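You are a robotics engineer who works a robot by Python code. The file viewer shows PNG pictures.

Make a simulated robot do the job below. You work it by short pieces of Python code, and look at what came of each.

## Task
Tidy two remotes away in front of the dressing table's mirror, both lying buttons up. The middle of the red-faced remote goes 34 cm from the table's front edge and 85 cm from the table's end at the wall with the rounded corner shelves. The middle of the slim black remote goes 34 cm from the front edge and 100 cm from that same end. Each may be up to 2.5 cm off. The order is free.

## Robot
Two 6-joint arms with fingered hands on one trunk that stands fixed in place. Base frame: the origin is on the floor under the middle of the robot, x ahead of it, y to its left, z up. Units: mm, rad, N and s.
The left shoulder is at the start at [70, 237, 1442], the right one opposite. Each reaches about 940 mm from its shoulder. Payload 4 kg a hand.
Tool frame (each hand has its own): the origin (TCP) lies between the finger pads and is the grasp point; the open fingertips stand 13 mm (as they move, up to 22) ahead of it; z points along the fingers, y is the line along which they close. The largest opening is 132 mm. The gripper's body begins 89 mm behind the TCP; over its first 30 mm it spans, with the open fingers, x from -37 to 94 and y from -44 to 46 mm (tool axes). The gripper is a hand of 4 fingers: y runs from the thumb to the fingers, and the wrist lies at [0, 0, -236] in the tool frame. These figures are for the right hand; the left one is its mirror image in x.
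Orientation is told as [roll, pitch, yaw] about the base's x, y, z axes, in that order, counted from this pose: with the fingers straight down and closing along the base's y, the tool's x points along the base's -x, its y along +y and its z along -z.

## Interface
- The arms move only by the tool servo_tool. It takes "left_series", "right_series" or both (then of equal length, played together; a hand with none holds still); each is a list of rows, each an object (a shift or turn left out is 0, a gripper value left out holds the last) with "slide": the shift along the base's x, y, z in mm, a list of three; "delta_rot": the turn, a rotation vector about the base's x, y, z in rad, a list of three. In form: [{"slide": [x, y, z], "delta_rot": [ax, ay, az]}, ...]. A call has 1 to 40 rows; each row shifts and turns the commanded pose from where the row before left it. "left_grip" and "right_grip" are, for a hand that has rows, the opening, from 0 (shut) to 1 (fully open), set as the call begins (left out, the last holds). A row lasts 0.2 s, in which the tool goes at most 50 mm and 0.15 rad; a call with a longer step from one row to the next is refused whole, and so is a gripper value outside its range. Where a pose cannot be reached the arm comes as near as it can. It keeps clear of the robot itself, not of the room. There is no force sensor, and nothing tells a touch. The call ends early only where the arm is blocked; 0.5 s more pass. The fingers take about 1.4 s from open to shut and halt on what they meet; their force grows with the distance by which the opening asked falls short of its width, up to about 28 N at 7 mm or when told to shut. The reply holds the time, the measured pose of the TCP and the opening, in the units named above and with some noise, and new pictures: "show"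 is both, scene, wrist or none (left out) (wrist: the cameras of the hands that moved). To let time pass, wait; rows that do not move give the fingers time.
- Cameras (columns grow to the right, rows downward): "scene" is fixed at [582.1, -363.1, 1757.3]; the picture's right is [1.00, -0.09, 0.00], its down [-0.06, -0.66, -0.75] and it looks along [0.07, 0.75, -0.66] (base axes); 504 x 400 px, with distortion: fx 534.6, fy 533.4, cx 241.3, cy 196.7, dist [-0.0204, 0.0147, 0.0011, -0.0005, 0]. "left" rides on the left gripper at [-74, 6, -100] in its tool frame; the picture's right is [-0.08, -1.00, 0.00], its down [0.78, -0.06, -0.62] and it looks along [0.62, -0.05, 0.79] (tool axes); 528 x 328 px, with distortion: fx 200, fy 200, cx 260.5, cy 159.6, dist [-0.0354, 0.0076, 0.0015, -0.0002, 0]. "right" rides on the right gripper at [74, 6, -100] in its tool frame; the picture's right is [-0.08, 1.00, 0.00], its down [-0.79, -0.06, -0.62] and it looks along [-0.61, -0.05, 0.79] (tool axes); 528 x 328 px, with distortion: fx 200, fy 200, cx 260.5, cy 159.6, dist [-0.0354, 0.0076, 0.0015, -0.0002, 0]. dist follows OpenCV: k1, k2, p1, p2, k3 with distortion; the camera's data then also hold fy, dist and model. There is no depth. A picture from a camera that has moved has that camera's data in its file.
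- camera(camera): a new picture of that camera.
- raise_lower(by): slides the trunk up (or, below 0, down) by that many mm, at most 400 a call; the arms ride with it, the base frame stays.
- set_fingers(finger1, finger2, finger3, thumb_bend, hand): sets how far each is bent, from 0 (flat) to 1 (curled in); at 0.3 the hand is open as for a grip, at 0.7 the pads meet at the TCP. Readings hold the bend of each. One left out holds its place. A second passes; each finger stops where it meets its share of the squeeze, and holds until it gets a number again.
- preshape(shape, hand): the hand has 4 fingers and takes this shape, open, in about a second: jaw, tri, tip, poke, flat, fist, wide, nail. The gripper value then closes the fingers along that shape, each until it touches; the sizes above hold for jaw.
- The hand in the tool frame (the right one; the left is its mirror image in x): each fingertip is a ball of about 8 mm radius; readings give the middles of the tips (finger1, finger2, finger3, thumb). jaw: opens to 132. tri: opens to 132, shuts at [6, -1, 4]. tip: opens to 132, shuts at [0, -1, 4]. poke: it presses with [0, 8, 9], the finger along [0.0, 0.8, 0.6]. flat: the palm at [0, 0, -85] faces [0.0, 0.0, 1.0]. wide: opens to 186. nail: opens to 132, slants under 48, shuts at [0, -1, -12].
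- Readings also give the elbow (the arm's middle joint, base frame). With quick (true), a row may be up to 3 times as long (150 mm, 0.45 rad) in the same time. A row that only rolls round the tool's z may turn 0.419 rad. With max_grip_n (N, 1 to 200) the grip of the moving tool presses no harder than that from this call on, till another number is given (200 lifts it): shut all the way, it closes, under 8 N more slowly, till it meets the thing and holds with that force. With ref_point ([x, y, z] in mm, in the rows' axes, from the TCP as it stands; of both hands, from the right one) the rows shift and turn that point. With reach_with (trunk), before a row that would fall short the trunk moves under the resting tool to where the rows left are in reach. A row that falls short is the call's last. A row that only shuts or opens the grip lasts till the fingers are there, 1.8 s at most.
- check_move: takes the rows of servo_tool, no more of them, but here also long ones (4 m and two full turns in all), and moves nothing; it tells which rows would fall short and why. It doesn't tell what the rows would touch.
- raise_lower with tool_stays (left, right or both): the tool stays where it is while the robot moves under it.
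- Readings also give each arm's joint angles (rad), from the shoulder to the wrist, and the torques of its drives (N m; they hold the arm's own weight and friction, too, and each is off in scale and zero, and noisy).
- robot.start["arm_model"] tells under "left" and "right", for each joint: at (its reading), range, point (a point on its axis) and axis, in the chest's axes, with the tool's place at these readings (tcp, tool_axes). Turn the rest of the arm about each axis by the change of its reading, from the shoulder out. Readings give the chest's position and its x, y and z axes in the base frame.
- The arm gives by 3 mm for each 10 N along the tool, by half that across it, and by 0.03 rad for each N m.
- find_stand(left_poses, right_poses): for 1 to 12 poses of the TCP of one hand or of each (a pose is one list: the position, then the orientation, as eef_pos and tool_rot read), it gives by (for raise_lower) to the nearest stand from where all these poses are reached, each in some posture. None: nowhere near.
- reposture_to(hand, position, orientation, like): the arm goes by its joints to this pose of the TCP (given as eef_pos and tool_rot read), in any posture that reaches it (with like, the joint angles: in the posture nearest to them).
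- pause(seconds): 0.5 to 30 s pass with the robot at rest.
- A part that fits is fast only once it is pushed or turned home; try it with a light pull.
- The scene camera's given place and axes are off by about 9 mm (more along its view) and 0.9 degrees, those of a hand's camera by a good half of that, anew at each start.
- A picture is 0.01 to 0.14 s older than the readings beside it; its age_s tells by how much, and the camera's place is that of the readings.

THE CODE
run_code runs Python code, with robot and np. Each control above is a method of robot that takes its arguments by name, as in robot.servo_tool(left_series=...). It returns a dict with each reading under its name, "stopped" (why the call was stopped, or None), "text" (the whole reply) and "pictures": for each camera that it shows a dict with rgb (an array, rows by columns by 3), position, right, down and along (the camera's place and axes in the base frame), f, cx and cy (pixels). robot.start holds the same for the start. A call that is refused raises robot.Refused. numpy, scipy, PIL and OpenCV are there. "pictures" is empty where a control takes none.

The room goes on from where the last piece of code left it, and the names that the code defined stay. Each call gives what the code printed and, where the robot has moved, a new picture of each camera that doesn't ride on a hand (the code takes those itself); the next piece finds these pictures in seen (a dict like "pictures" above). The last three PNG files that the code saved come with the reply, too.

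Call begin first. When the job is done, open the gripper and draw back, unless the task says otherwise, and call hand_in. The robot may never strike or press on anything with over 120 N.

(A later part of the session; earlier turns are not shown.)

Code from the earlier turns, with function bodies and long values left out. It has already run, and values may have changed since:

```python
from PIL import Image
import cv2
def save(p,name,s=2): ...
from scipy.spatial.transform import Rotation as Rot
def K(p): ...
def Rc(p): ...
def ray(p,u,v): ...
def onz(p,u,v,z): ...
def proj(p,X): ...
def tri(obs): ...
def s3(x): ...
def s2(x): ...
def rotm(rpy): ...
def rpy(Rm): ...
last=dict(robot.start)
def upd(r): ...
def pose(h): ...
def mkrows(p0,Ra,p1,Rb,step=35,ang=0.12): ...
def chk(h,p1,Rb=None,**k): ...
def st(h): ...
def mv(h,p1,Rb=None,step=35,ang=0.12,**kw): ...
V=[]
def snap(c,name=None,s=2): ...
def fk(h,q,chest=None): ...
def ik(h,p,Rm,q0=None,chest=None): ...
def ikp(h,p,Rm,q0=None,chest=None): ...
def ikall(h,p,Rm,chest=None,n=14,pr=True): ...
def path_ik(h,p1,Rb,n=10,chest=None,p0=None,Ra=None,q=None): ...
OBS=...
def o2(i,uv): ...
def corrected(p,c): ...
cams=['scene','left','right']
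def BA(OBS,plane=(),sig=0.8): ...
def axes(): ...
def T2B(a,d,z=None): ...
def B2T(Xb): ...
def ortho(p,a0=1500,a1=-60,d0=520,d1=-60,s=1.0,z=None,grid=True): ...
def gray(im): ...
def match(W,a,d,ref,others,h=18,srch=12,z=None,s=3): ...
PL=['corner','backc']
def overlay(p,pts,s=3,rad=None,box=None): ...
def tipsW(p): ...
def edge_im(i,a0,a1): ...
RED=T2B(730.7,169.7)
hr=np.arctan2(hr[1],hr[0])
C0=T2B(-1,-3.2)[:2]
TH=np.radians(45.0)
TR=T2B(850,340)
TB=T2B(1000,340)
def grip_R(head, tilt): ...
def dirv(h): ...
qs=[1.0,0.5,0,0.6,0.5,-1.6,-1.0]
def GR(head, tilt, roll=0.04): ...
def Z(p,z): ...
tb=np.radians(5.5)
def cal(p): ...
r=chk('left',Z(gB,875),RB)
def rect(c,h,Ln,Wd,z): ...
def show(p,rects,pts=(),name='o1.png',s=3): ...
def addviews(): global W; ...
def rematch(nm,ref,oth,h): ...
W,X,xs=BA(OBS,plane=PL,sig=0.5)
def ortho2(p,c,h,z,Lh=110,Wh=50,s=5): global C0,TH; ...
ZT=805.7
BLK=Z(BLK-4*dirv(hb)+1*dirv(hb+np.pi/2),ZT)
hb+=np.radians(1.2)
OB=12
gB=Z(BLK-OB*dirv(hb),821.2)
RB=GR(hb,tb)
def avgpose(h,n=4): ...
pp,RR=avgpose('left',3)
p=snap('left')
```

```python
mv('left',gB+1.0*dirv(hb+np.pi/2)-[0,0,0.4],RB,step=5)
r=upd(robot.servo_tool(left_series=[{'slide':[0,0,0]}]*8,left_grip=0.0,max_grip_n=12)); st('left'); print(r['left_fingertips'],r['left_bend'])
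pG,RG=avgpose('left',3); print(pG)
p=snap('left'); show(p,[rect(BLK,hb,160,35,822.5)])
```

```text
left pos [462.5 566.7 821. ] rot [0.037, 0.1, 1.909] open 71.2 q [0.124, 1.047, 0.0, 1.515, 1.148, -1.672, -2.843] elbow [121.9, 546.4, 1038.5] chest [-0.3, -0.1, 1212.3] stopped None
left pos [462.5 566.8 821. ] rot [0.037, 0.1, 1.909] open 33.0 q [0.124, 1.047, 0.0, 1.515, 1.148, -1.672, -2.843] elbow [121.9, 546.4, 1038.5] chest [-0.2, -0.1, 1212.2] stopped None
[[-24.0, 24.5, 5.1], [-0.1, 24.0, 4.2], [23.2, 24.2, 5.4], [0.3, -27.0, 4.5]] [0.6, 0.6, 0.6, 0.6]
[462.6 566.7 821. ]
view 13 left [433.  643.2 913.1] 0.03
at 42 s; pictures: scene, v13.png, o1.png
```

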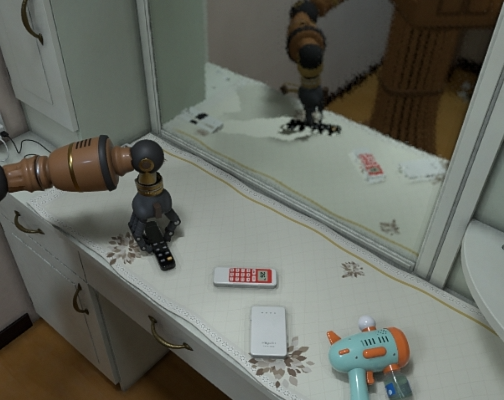

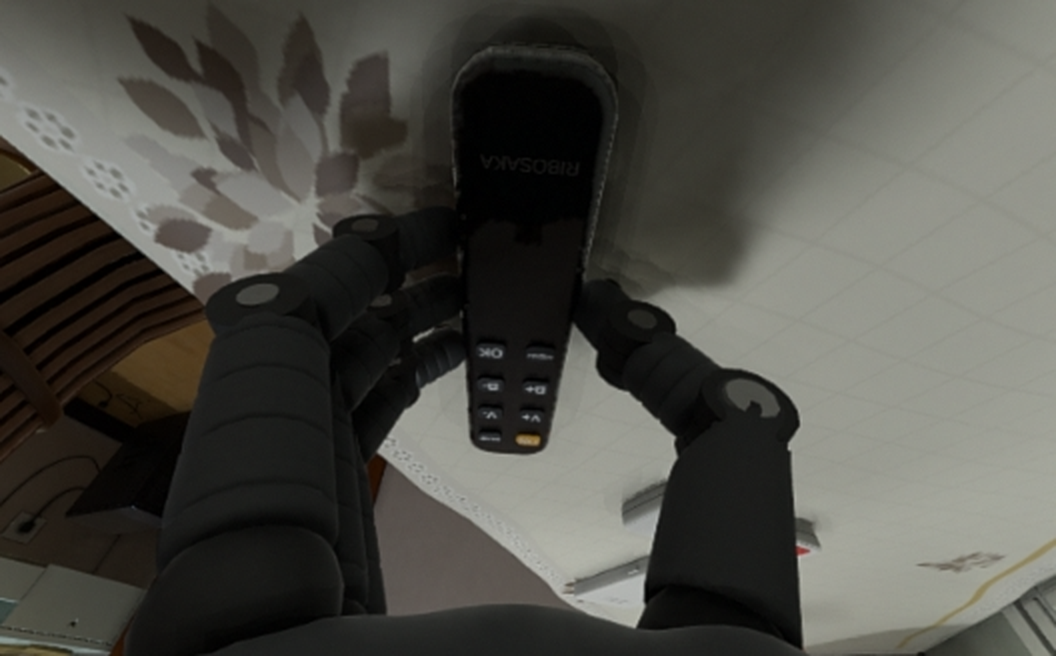

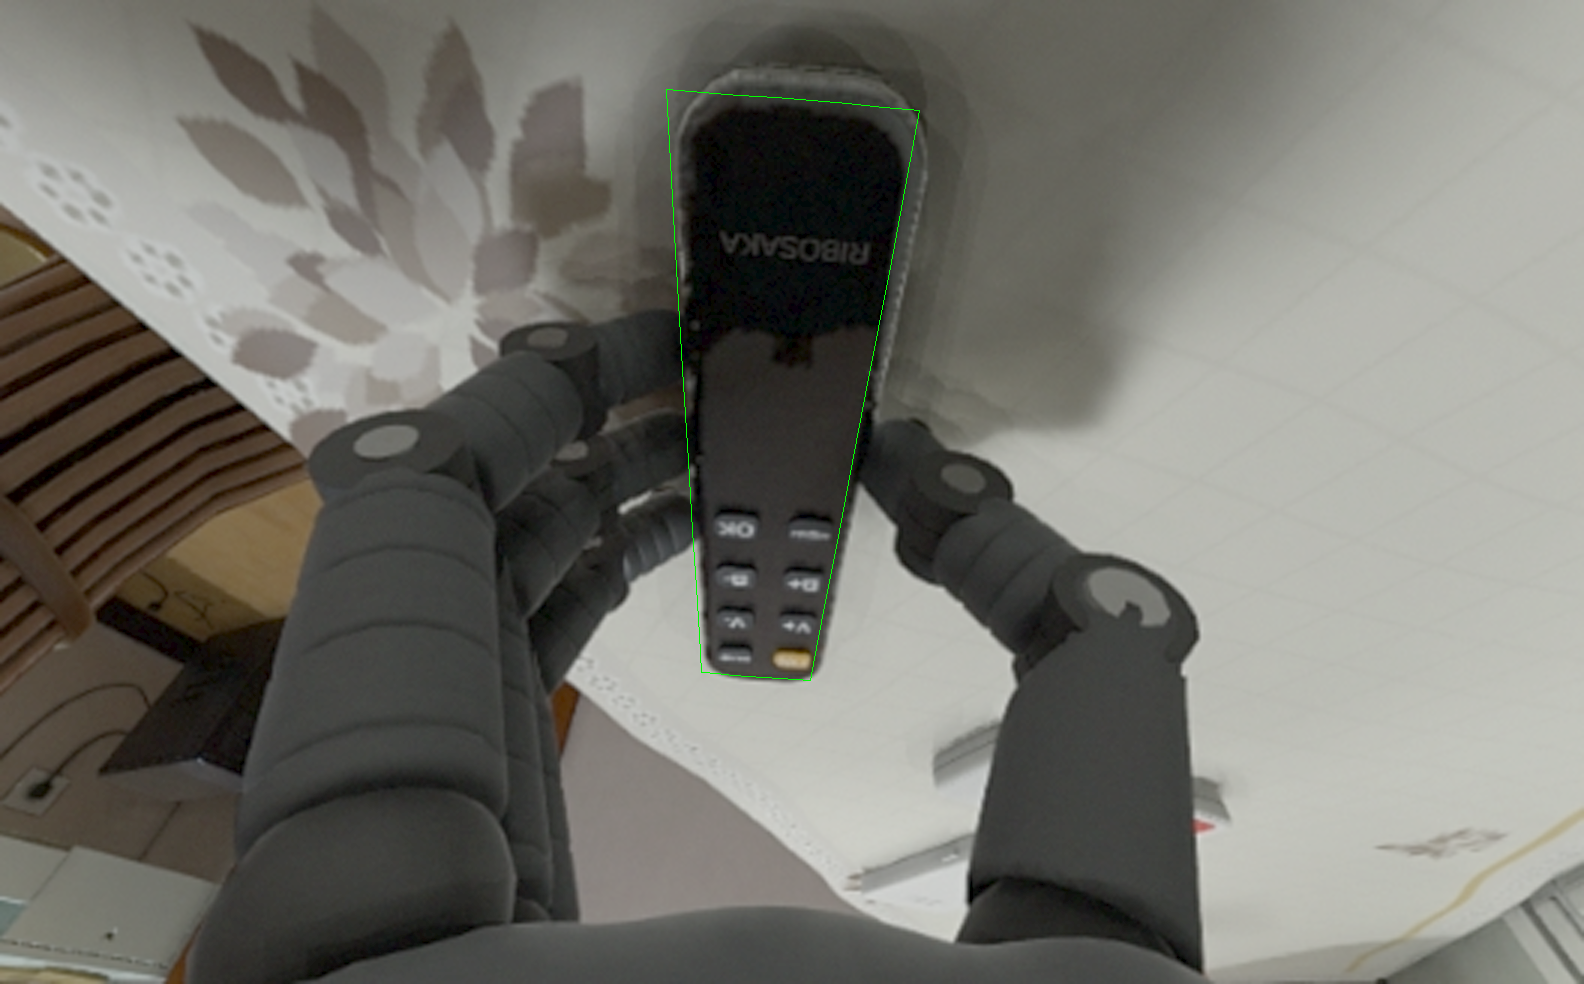

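```python
def held(rc,pG,RG,p): return [p['tcp']+p['Rt']@RG.T@(x-pG) for x in rc]
mv('left',gB+1.0*dirv(hb+np.pi/2)+[0,0,12],RB,step=4); robot.pause(seconds=0.5)
p=snap('left',name='/tmp/a.png'); show(p,[held(rect(BLK,hb,160,35,822.5),pG,RG,p)])
```

```text
left pos [462.6 564.4 831.9] rot [0.041, 0.095, 1.903] open 33.0 q [0.131, 1.068, 0.0, 1.531, 1.168, -1.691, -2.834] elbow [123.4, 550.9, 1045.9] chest [-0.5, 0.0, 1212.3] stopped None
view 14 left [433.5 642.4 925.1] 0.027
at 44 s; pictures: scene, a.png, o1.png
```

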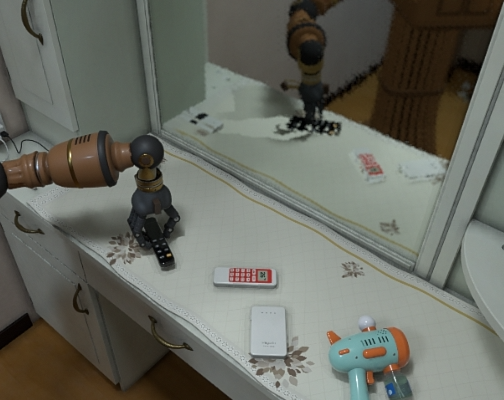

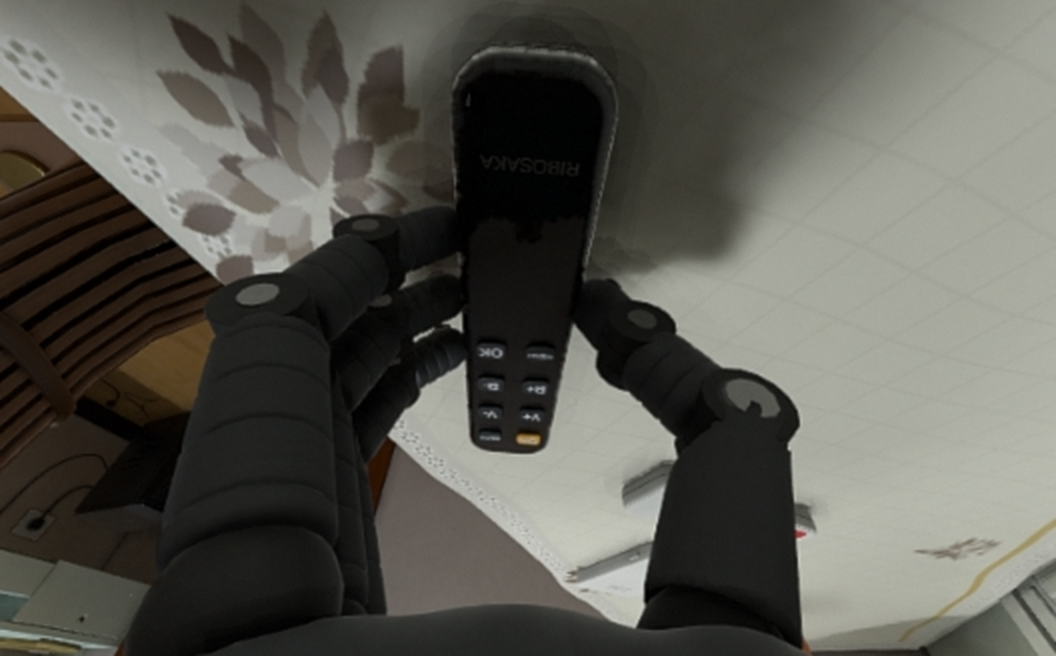

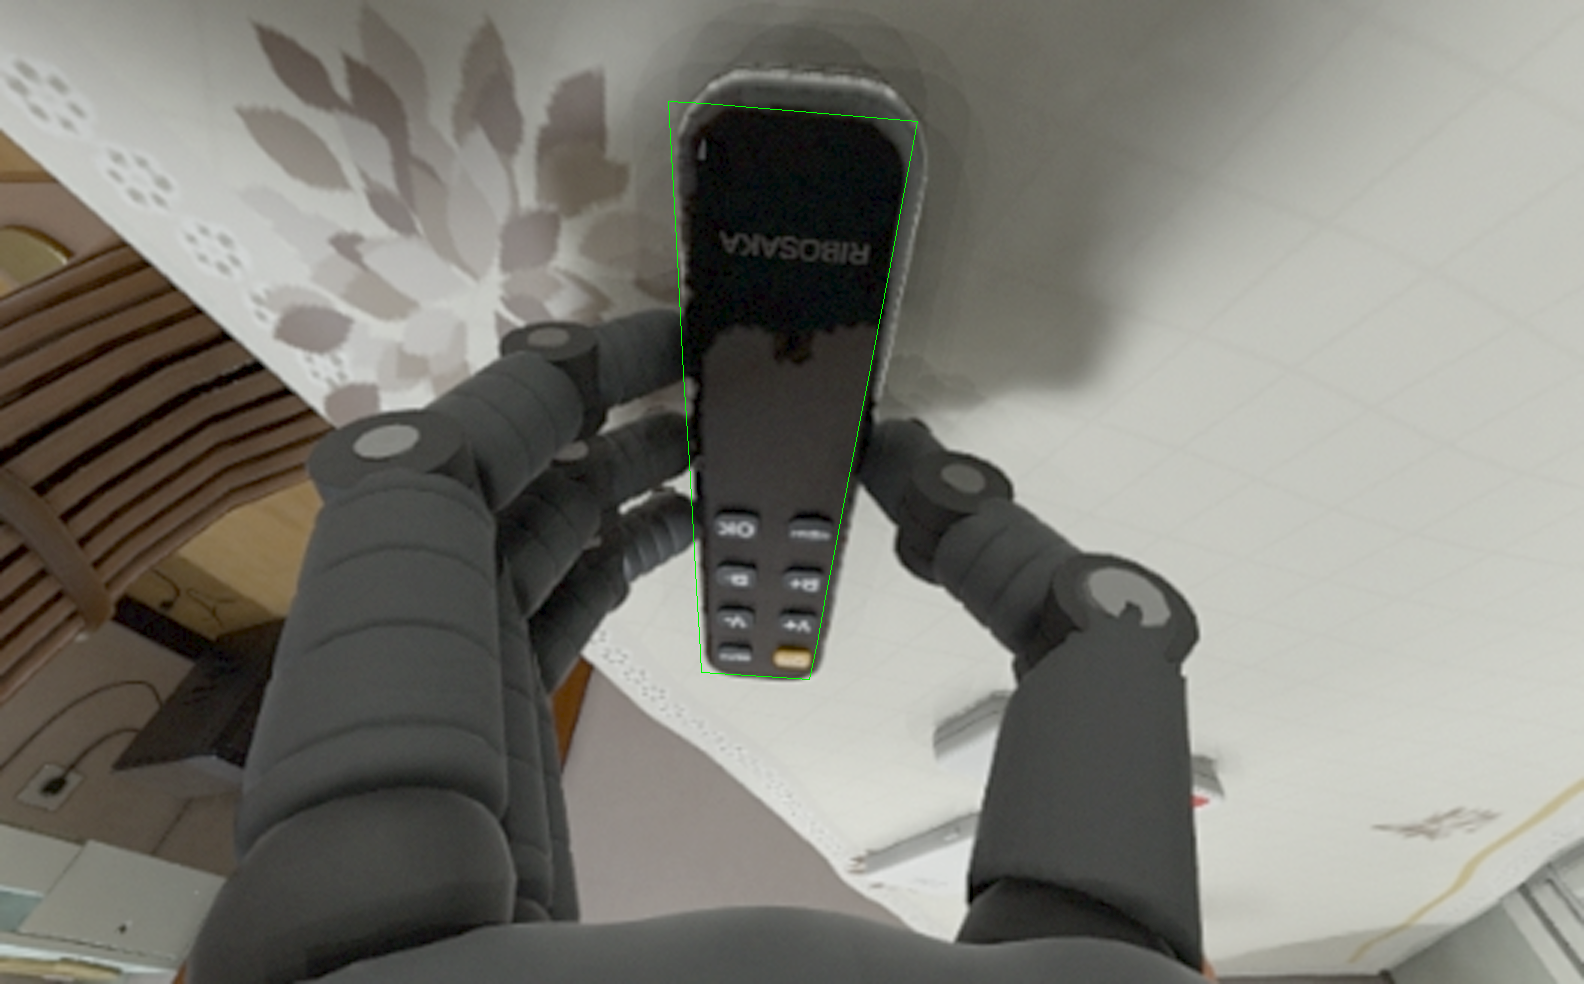

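```python
Rz=Rot.from_euler('z',TH-hb).as_matrix()
pB=TB*[1,1,0]+Rz@(pG-BLK*[1,1,0]); RBp=Rz@RB; print(pB)
mv('left',Z(gB,865),RB,step=12)
r=upd(robot.raise_lower(by=-65,tool_stays='left')); st('left')
mid=Z(pB-70*dirv(TH),865)
r=chk('left',mid,RBp,step=20,ang=0.08)
if 'every row' in r['text']:
    mv('left',mid,RBp,step=20,ang=0.08); robot.pause(seconds=0.5); p=snap('left')
    show(p,[rect(TB,TH,160,35,ZT)],[T2B(a,455) for a in range(700,1300,50)])
    chk('left',Z(pB,850),RBp,step=15); chk('left',pB,RBp,step=15)
```

```text
[578.9 729.9 821. ]
left pos [461.5 566.2 865.6] rot [0.041, 0.095, 1.903] open 33.0 q [0.143, 1.133, 0.0, 1.566, 1.237, -1.717, -2.801] elbow [122.9, 562.9, 1066.3] chest [-0.3, 0.0, 1212.2] stopped None
left pos [462.  565.9 865.7] rot [0.041, 0.097, 1.905] open 33.0 q [0.216, 1.218, 0.0, 1.606, 1.333, -1.799, -2.752] elbow [126.6, 574.7, 1034.1] chest [0.5, 0.3, 1148.2] stopped None
every row is in reach
left fingertips at the last pose, as now bent (base frame): [[530.0, 648.0, 860.0], [546.0, 664.0, 862.0], [562.0, 681.0, 864.0], [510.0, 700.0, 861.0]]
left pos [530.5 681.4 865.7] rot [0.039, 0.1, -2.353] open 33.0 q [0.592, 0.995, 0.0, 1.18, 0.826, -1.813, -1.134] elbow [206.2, 537.0, 1001.6] chest [0.6, 0.3, 1148.2] stopped None
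view 15 left [470.9 619.4 958.7] 0.05
every row is in reach
left fingertips at the last pose, as now bent (base frame): [[579.0, 697.0, 845.0], [595.0, 713.0, 847.0], [611.0, 729.0, 849.0], [559.0, 749.0, 846.0]]
every row is in reach
left fingertips at the last pose, as now bent (base frame): [[579.0, 697.0, 815.0], [595.0, 713.0, 817.0], [611.0, 729.0, 819.0], [559.0, 749.0, 816.0]]
at 53 s; pictures: scene, v15.png, o1.png
```

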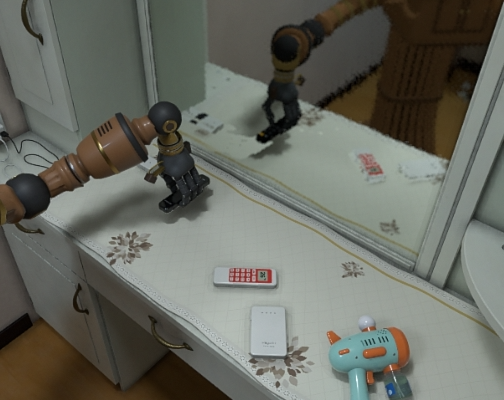

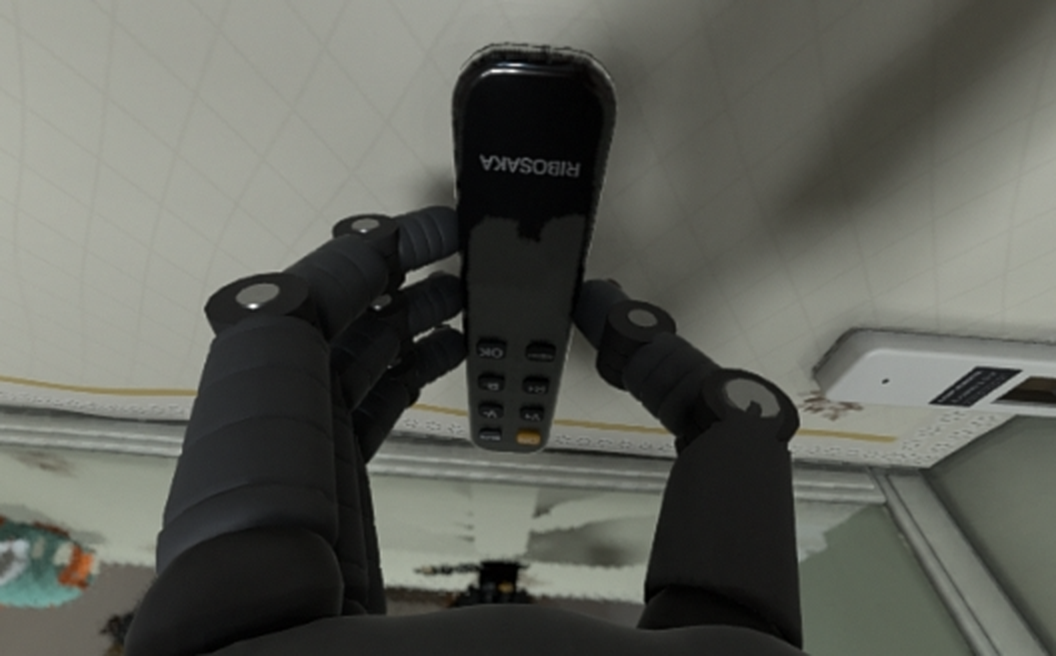

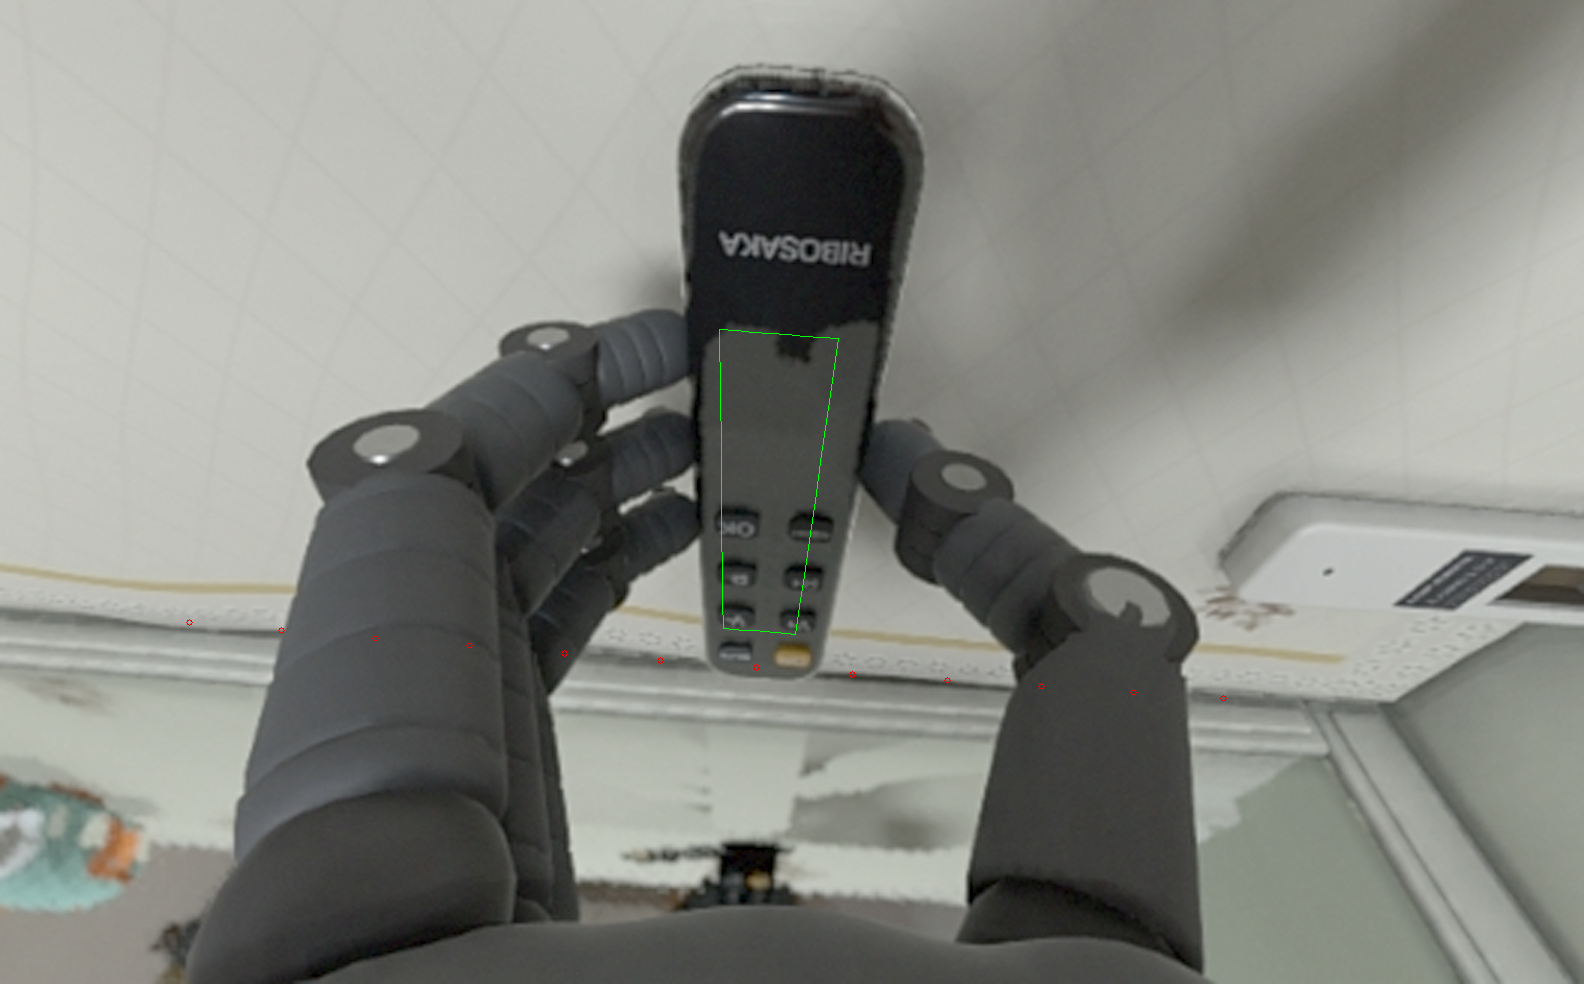

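```python
mv('left',Z(pB,845),RBp,step=12); pp,RR=avgpose('left',2); print(pp,pB)
mv('left',Z(pB,827),RBp,step=6); pp,RR=avgpose('left',3); print(pp,pB,Rot.from_matrix(RR@RBp.T).as_rotvec()*1000,last['left_joint torques'])
p=snap('left'); show(p,[rect(TB,TH,160,35,822.5)],[T2B(a,455) for a in range(700,1300,50)])
```

```text
left pos [576.2 729.7 845.7] rot [0.042, 0.093, -2.353] open 33.0 q [1.021, 0.826, 0.0, 0.588, 0.431, -1.655, -1.452] elbow [293.7, 499.2, 1047.6] chest [0.5, 0.3, 1148.2] stopped None
[576.3 729.7 845.7] [578.9 729.9 821. ]
left pos [578.9 729.8 826.2] rot [0.042, 0.093, -2.353] open 33.0 q [1.028, 0.81, 0.0, 0.532, 0.419, -1.602, -1.464] elbow [296.6, 495.7, 1048.9] chest [0.7, 0.3, 1148.2] stopped None
[578.8 729.9 826.2] [578.9 729.9 821. ] [-3.5  0.7  3. ] [18.11, 9.87, 0.17, 6.62, 0.09, 0.27, -0.01]
view 16 left [521.8 669.5 918.9] 0.023
at 58 s; pictures: scene, v16.png, o1.png
```

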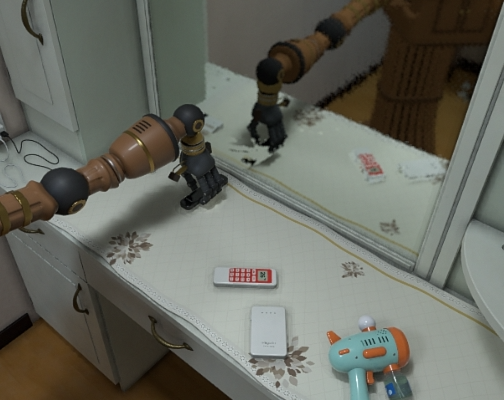

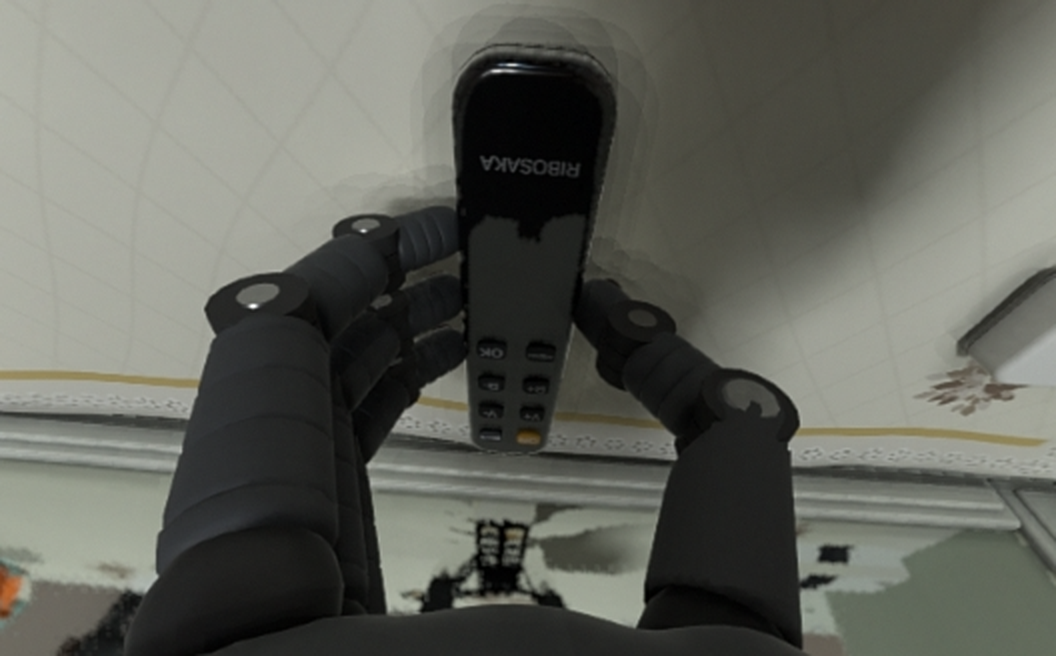

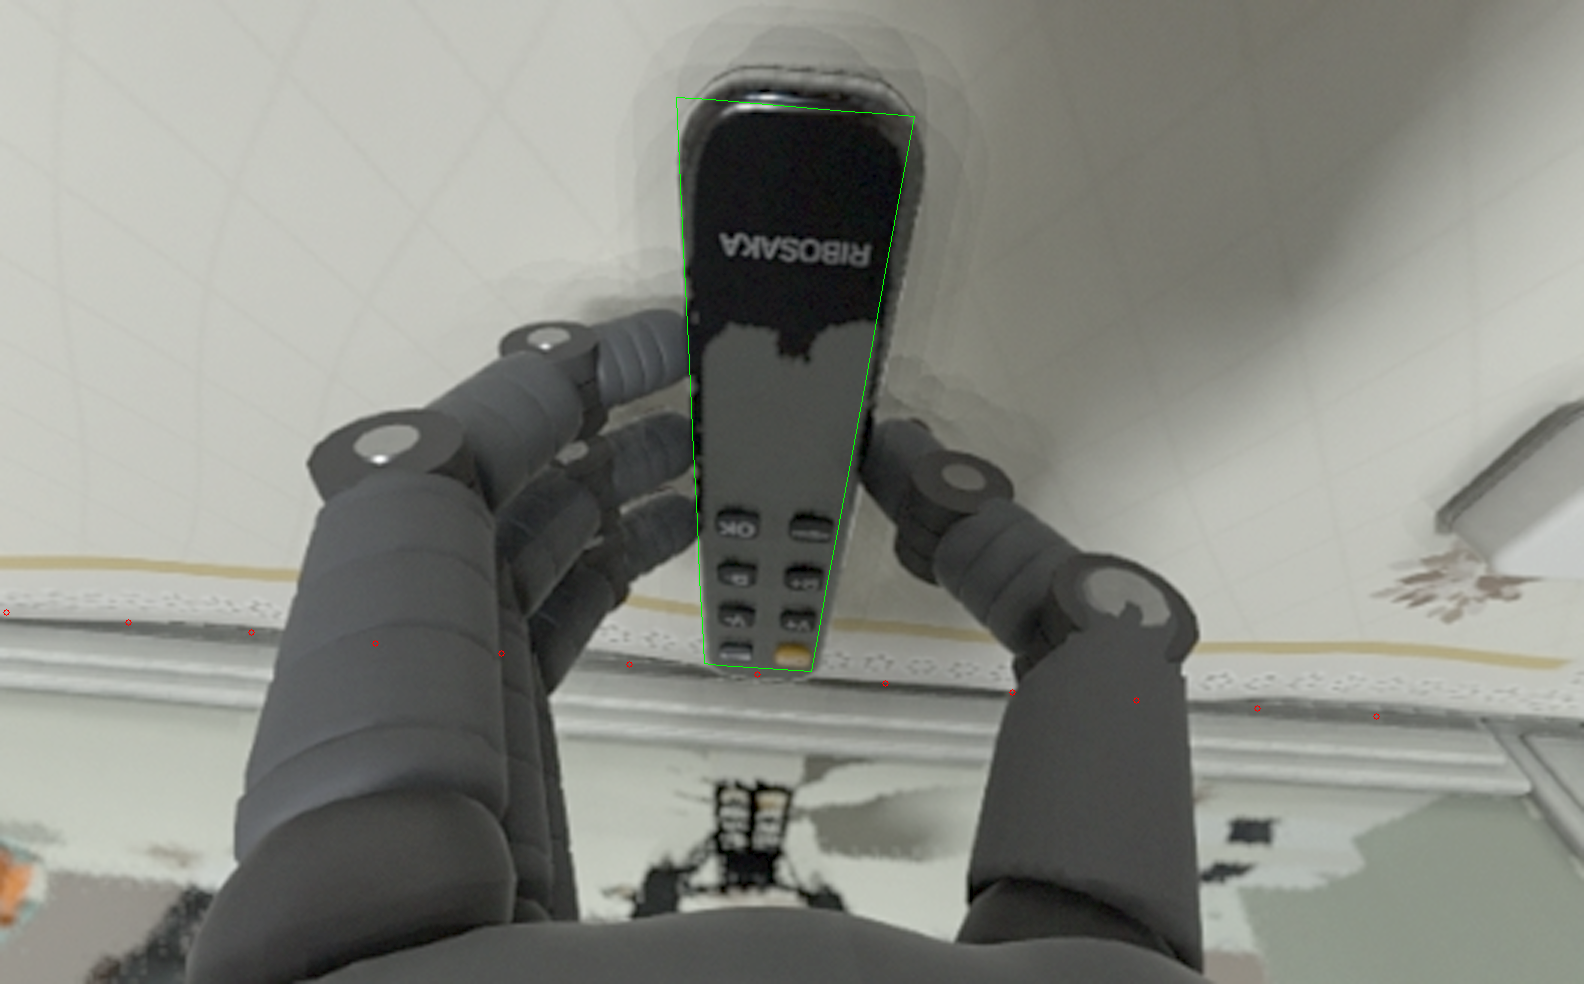

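```python
mv('left',Z(pB,820.5),RBp,step=2); pp,RR=avgpose('left',2); print(pp,last['left_joint torques'])
r=upd(robot.servo_tool(left_series=[{'slide':[0,0,0]}]*4,left_grip=0.5)); st('left'); print(last['left_joint torques'])
if last['left_opening']>55:
    mv('left',Z(pB,850),RBp,step=8); mv('left',Z(pB-20*dirv(TH),890),RBp,step=20); robot.pause(seconds=0.5)
p=snap('left'); show(p,[rect(TB,TH,160,35,822.5)])
```

```text
left pos [582.2 731.2 819.8] rot [0.037, 0.097, -2.365] open 33.0 q [1.021, 0.805, 0.0, 0.525, 0.415, -1.583, -1.473] elbow [296.9, 494.1, 1046.8] chest [0.7, 0.2, 1148.2] stopped None
[582.  731.2 819.8] [18.17, 10.01, -0.1, 6.7, 0.06, 0.15, 0.08]
left pos [582.  731.2 819.9] rot [0.037, 0.097, -2.363] open 65.6 q [1.021, 0.805, 0.0, 0.525, 0.415, -1.583, -1.473] elbow [296.9, 494.1, 1046.8] chest [0.6, 0.2, 1148.2] stopped None
[18.12, 9.74, -0.02, 6.18, 0.01, 0.23, 0.06]
left pos [576.7 729.7 851.8] rot [0.035, 0.101, -2.354] open 65.6 q [1.009, 0.827, 0.0, 0.621, 0.435, -1.669, -1.44] elbow [292.0, 502.1, 1046.9] chest [0.6, 0.2, 1148.2] stopped None
left pos [564.1 714.8 888. ] rot [0.041, 0.091, -2.355] open 65.6 q [0.929, 0.874, 0.0, 0.831, 0.529, -1.81, -1.36] elbow [272.1, 512.7, 1036.5] chest [0.4, 0.2, 1148.2] stopped None
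view 17 left [506.7 655.  982.1] 0.04
at 64 s; pictures: scene, v17.png, o1.png
```

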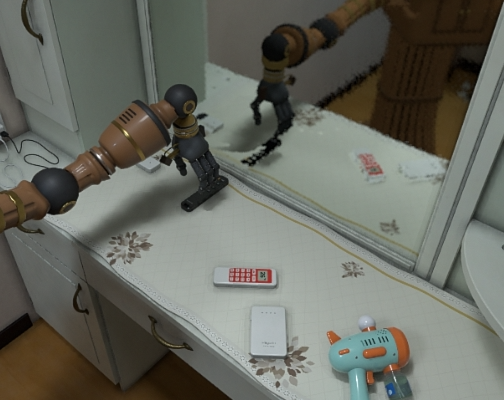

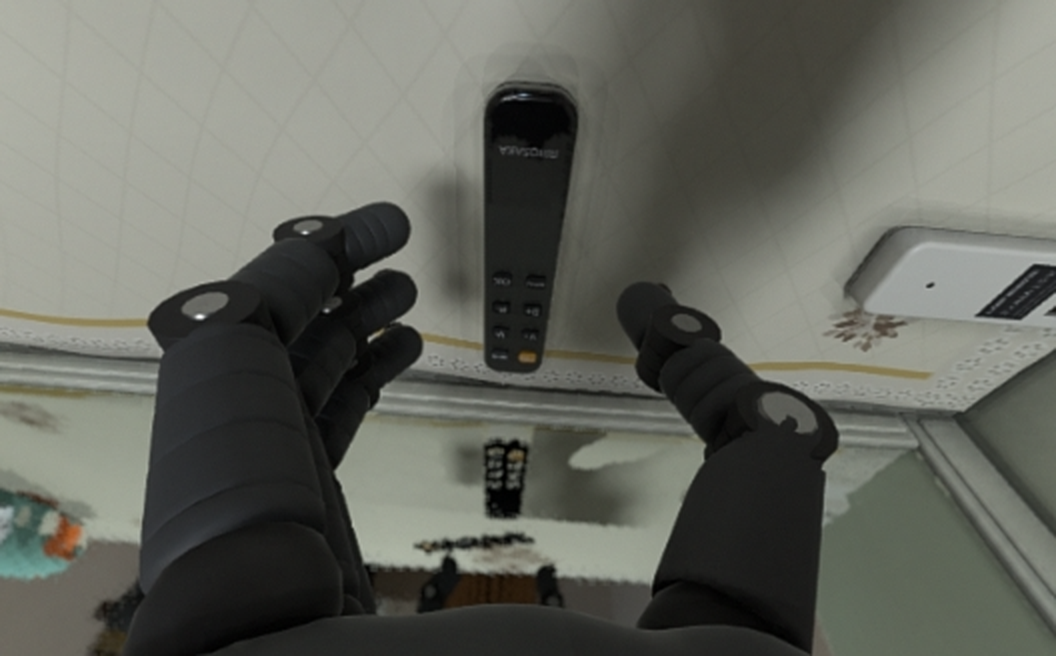

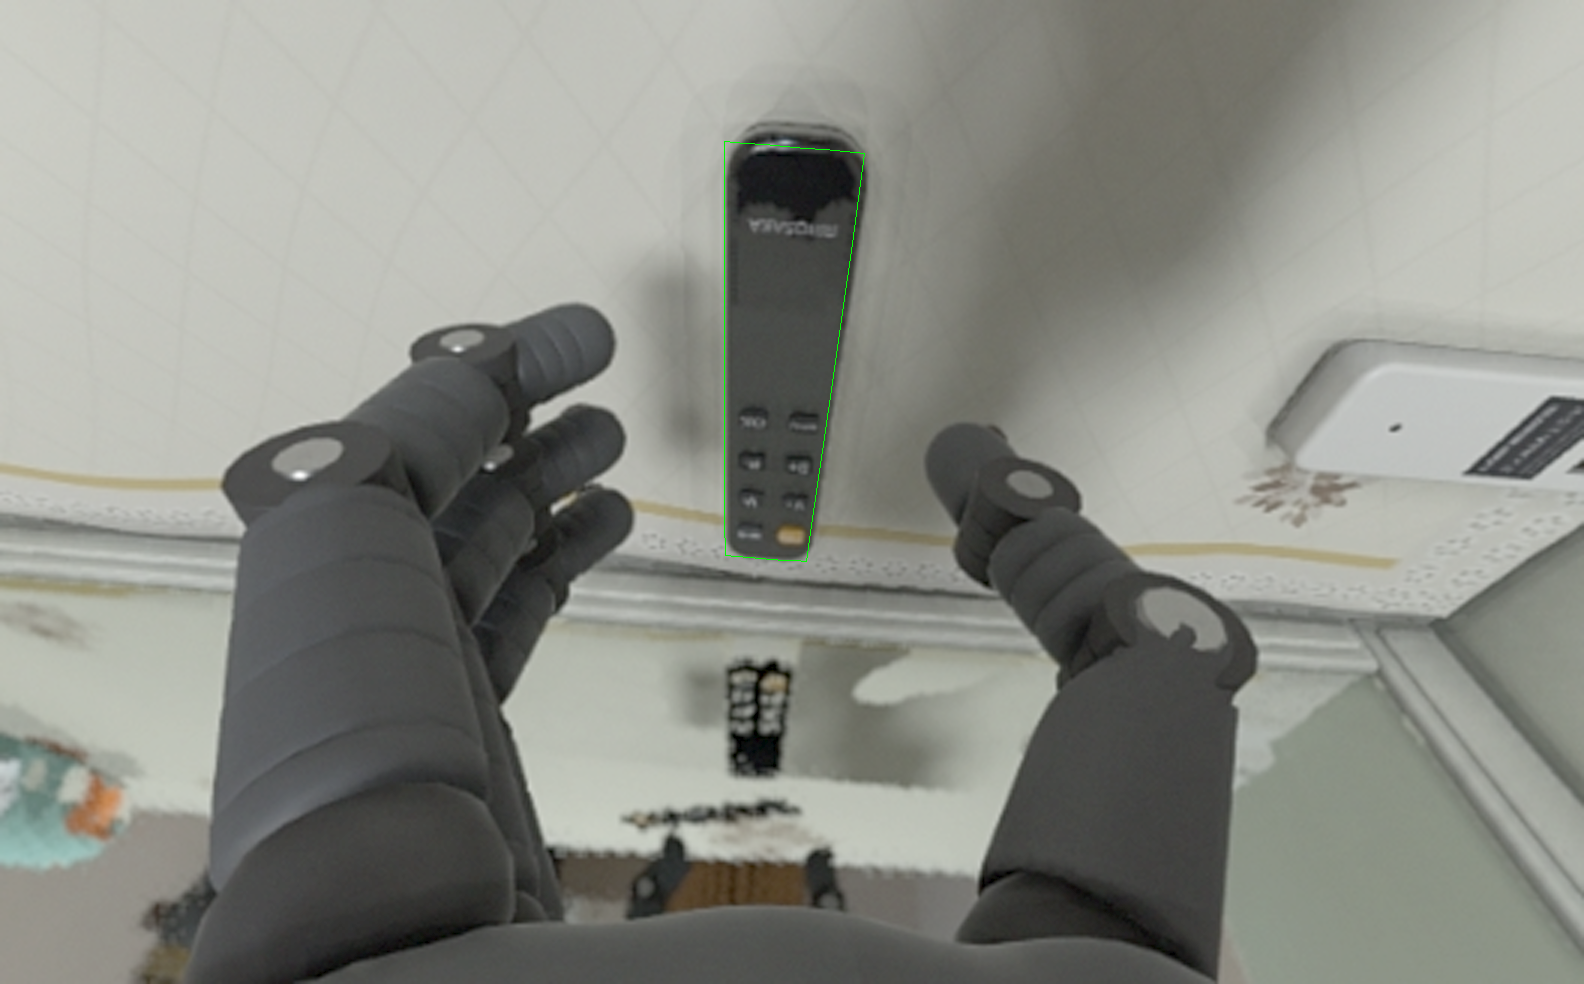

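```python
r=upd(robot.raise_lower(by=55)); st('left')
tr=np.radians(9); OR=15
gR=Z(RED-OR*dirv(hr),822.6); RR_=GR(hr,tr)
r=chk('left',Z(gR,878),RR_,step=25)
if 'every row' in r['text']:
    mv('left',Z(gR,878),RR_,step=25,left_grip=0.58); robot.pause(seconds=0.5); p=snap('left',name='/tmp/a.png')
    show(p,[rect(RED,hr,143,43,824)],[gR+RR_@t for t in np.array([[-23,46,5],[0,46,5],[23,46,5],[0,-47,3.]])])
    addviews()
    Image.fromarray(np.vstack([ortho2(W[i],RED,hr,824.5,Wh=35) for i in (len(V)-1,5,4,0)])).save('o2.png')
```

```text
left pos [564.8 714.8 942.9] rot [0.042, 0.091, -2.355] open 65.6 q [0.932, 0.874, 0.0, 0.831, 0.529, -1.812, -1.361] elbow [272.6, 510.8, 1090.2] chest [1.7, 0.8, 1202.0] stopped None
every row is in reach
left fingertips at the last pose, as now bent (base frame): [[622.0, 395.0, 871.0], [645.0, 393.0, 875.0], [667.0, 390.0, 879.0], [655.0, 476.0, 873.0]]
left pos [649.3 435.8 879.1] rot [0.04, 0.157, 3.032] open 76.1 q [0.702, 0.466, 0.0, 1.332, 0.478, -1.911, -1.773] elbow [301.0, 397.5, 976.9] chest [1.5, 0.4, 1202.1] stopped None
view 18 left [559.4 442.6 965.7] 0.047
at 69 s; pictures: scene, a.png, o1.png, o2.png
```

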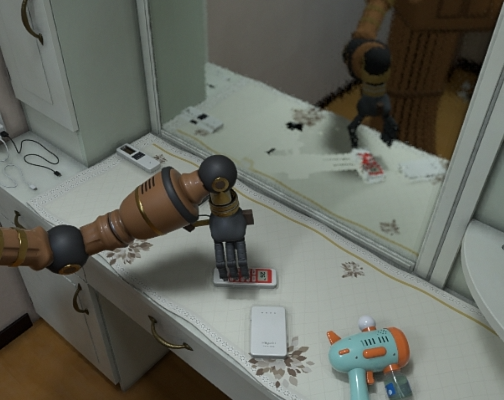

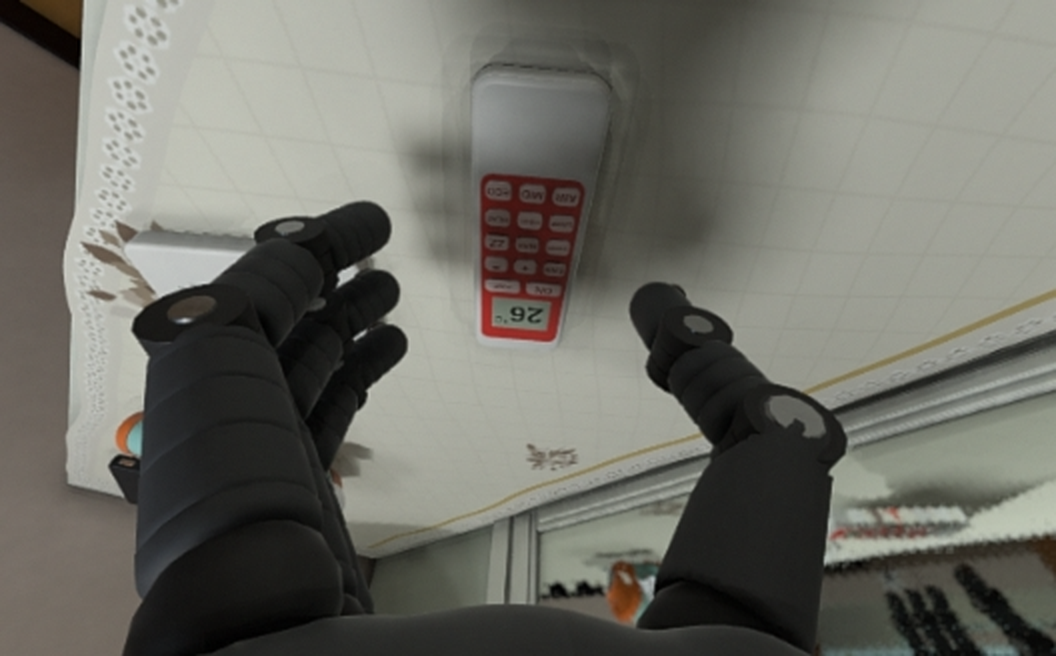

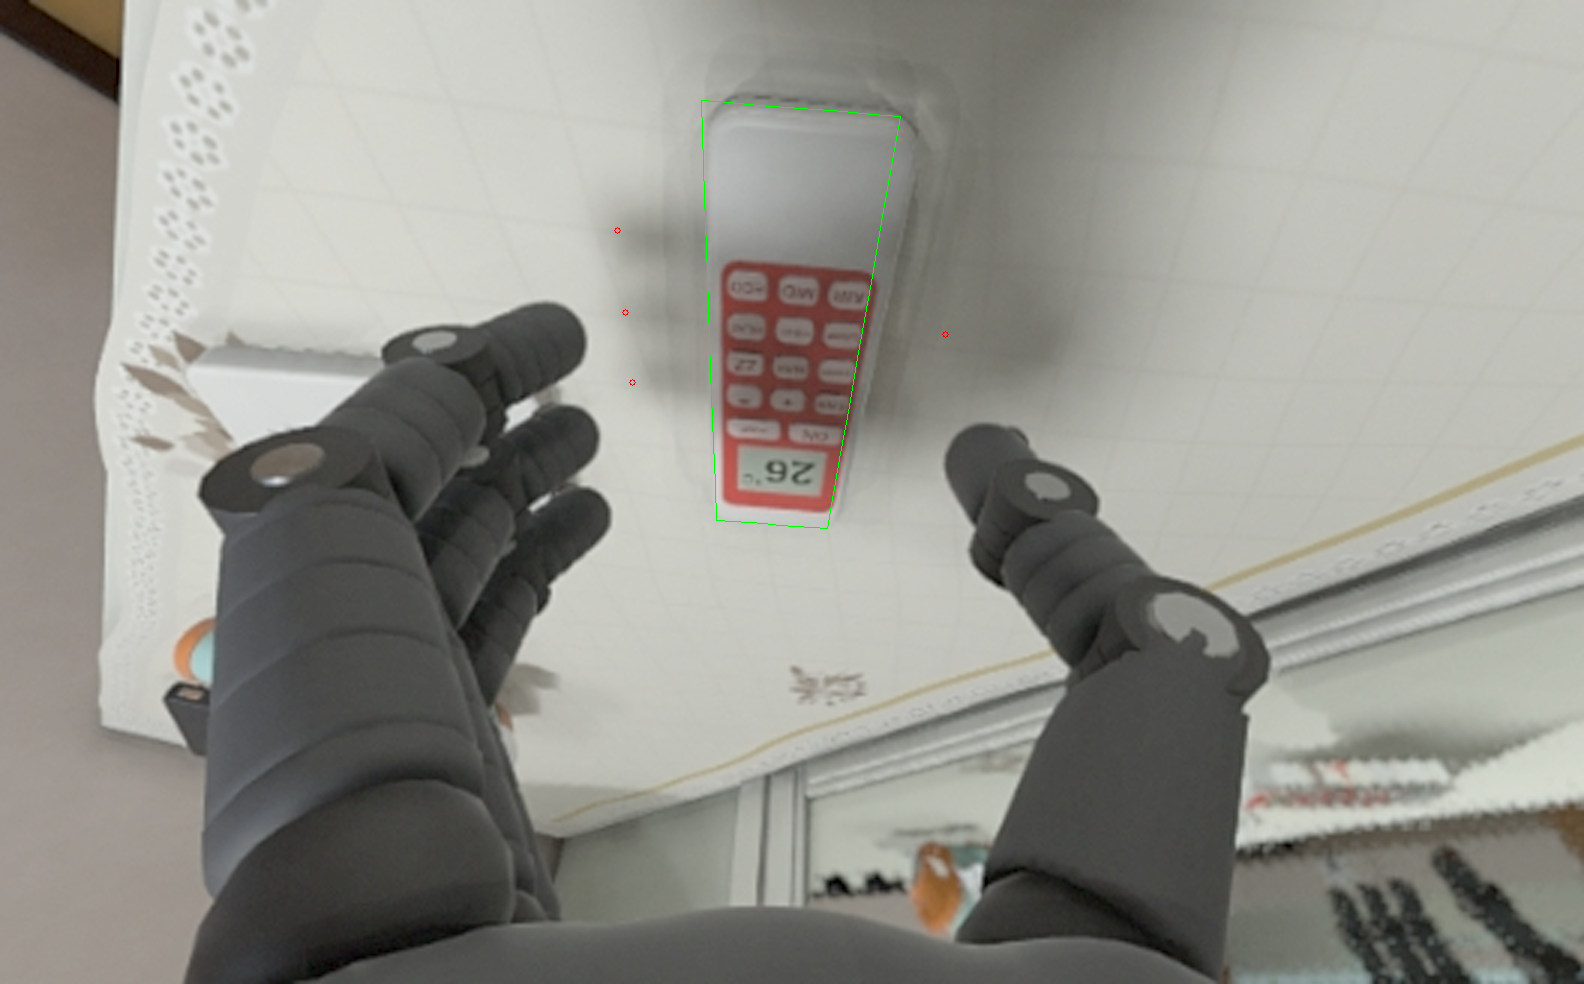

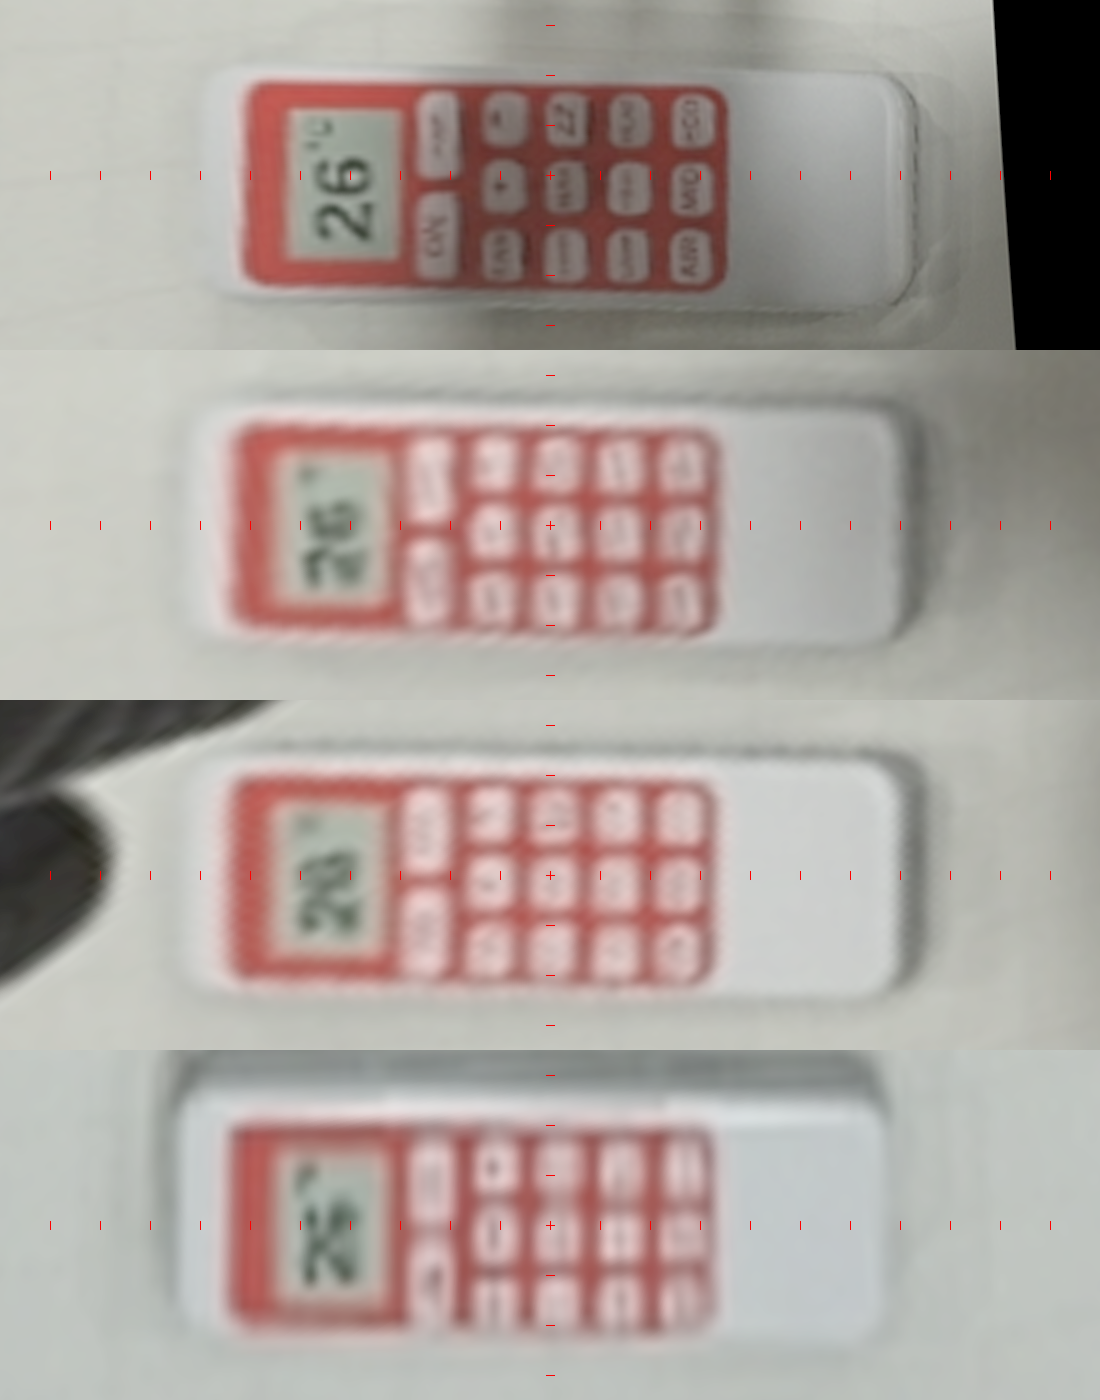

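```python
RED=Z(RED-0.5*dirv(hr)+1.8*dirv(hr+np.pi/2),ZT); hr-=np.radians(0.7)
tr=np.radians(7.5); OR=16
gR=Z(RED-OR*dirv(hr)+1.0*dirv(hr+np.pi/2),821.6); RR_=GR(hr,tr)
ikp('left',Z(TR-OR*dirv(TH),821),GR(TH,tr),qs,1135)
avgpose('left',2)
mv('left',Z(gR,835),RR_,step=12); print(avgpose('left',3)[0],gR)
mv('left',gR,RR_,step=4); pp,RR=avgpose('left',3); print(pp,gR,Rot.from_matrix(RR@RR_.T).as_rotvec()*1000, last['left_joint torques'])
p=snap('left',name='/tmp/a.png'); show(p,[rect(RED,hr,143,47,823)])
```

```text
left [683.4 620.5 821. ] q [1.18, 0.57, 0.0, 0.45, 0.21, -1.54, -1.3] err 0.0 elbow [ 359.6  431.  1048.6] wrist [ 654.9  605.4 1055.1]
left pos [649.8 438.1 834.3] rot [0.045, 0.132, 3.027] open 76.1 q [0.677, 0.447, 0.0, 1.248, 0.45, -1.833, -1.813] elbow [293.8, 390.7, 971.6] chest [1.4, 0.6, 1202.1] stopped None
[649.6 438.1 834.5] [648.6 437.5 821.6]
left pos [648.4 436.5 822.6] rot [0.036, 0.132, 3.015] open 76.1 q [0.658, 0.438, 0.0, 1.243, 0.438, -1.806, -1.826] elbow [290.6, 386.9, 965.9] chest [1.3, 0.7, 1202.1] stopped None
[648.6 436.3 822.9] [648.6 437.5 821.6] [ 3.8 -1.6 -6.2] [18.57, 7.48, -0.5, 6.38, 0.11, 0.23, 0.05]
view 19 left [562.6 446.4 910.8] 0.034
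at 76 s; pictures: scene, a.png, o1.png
```

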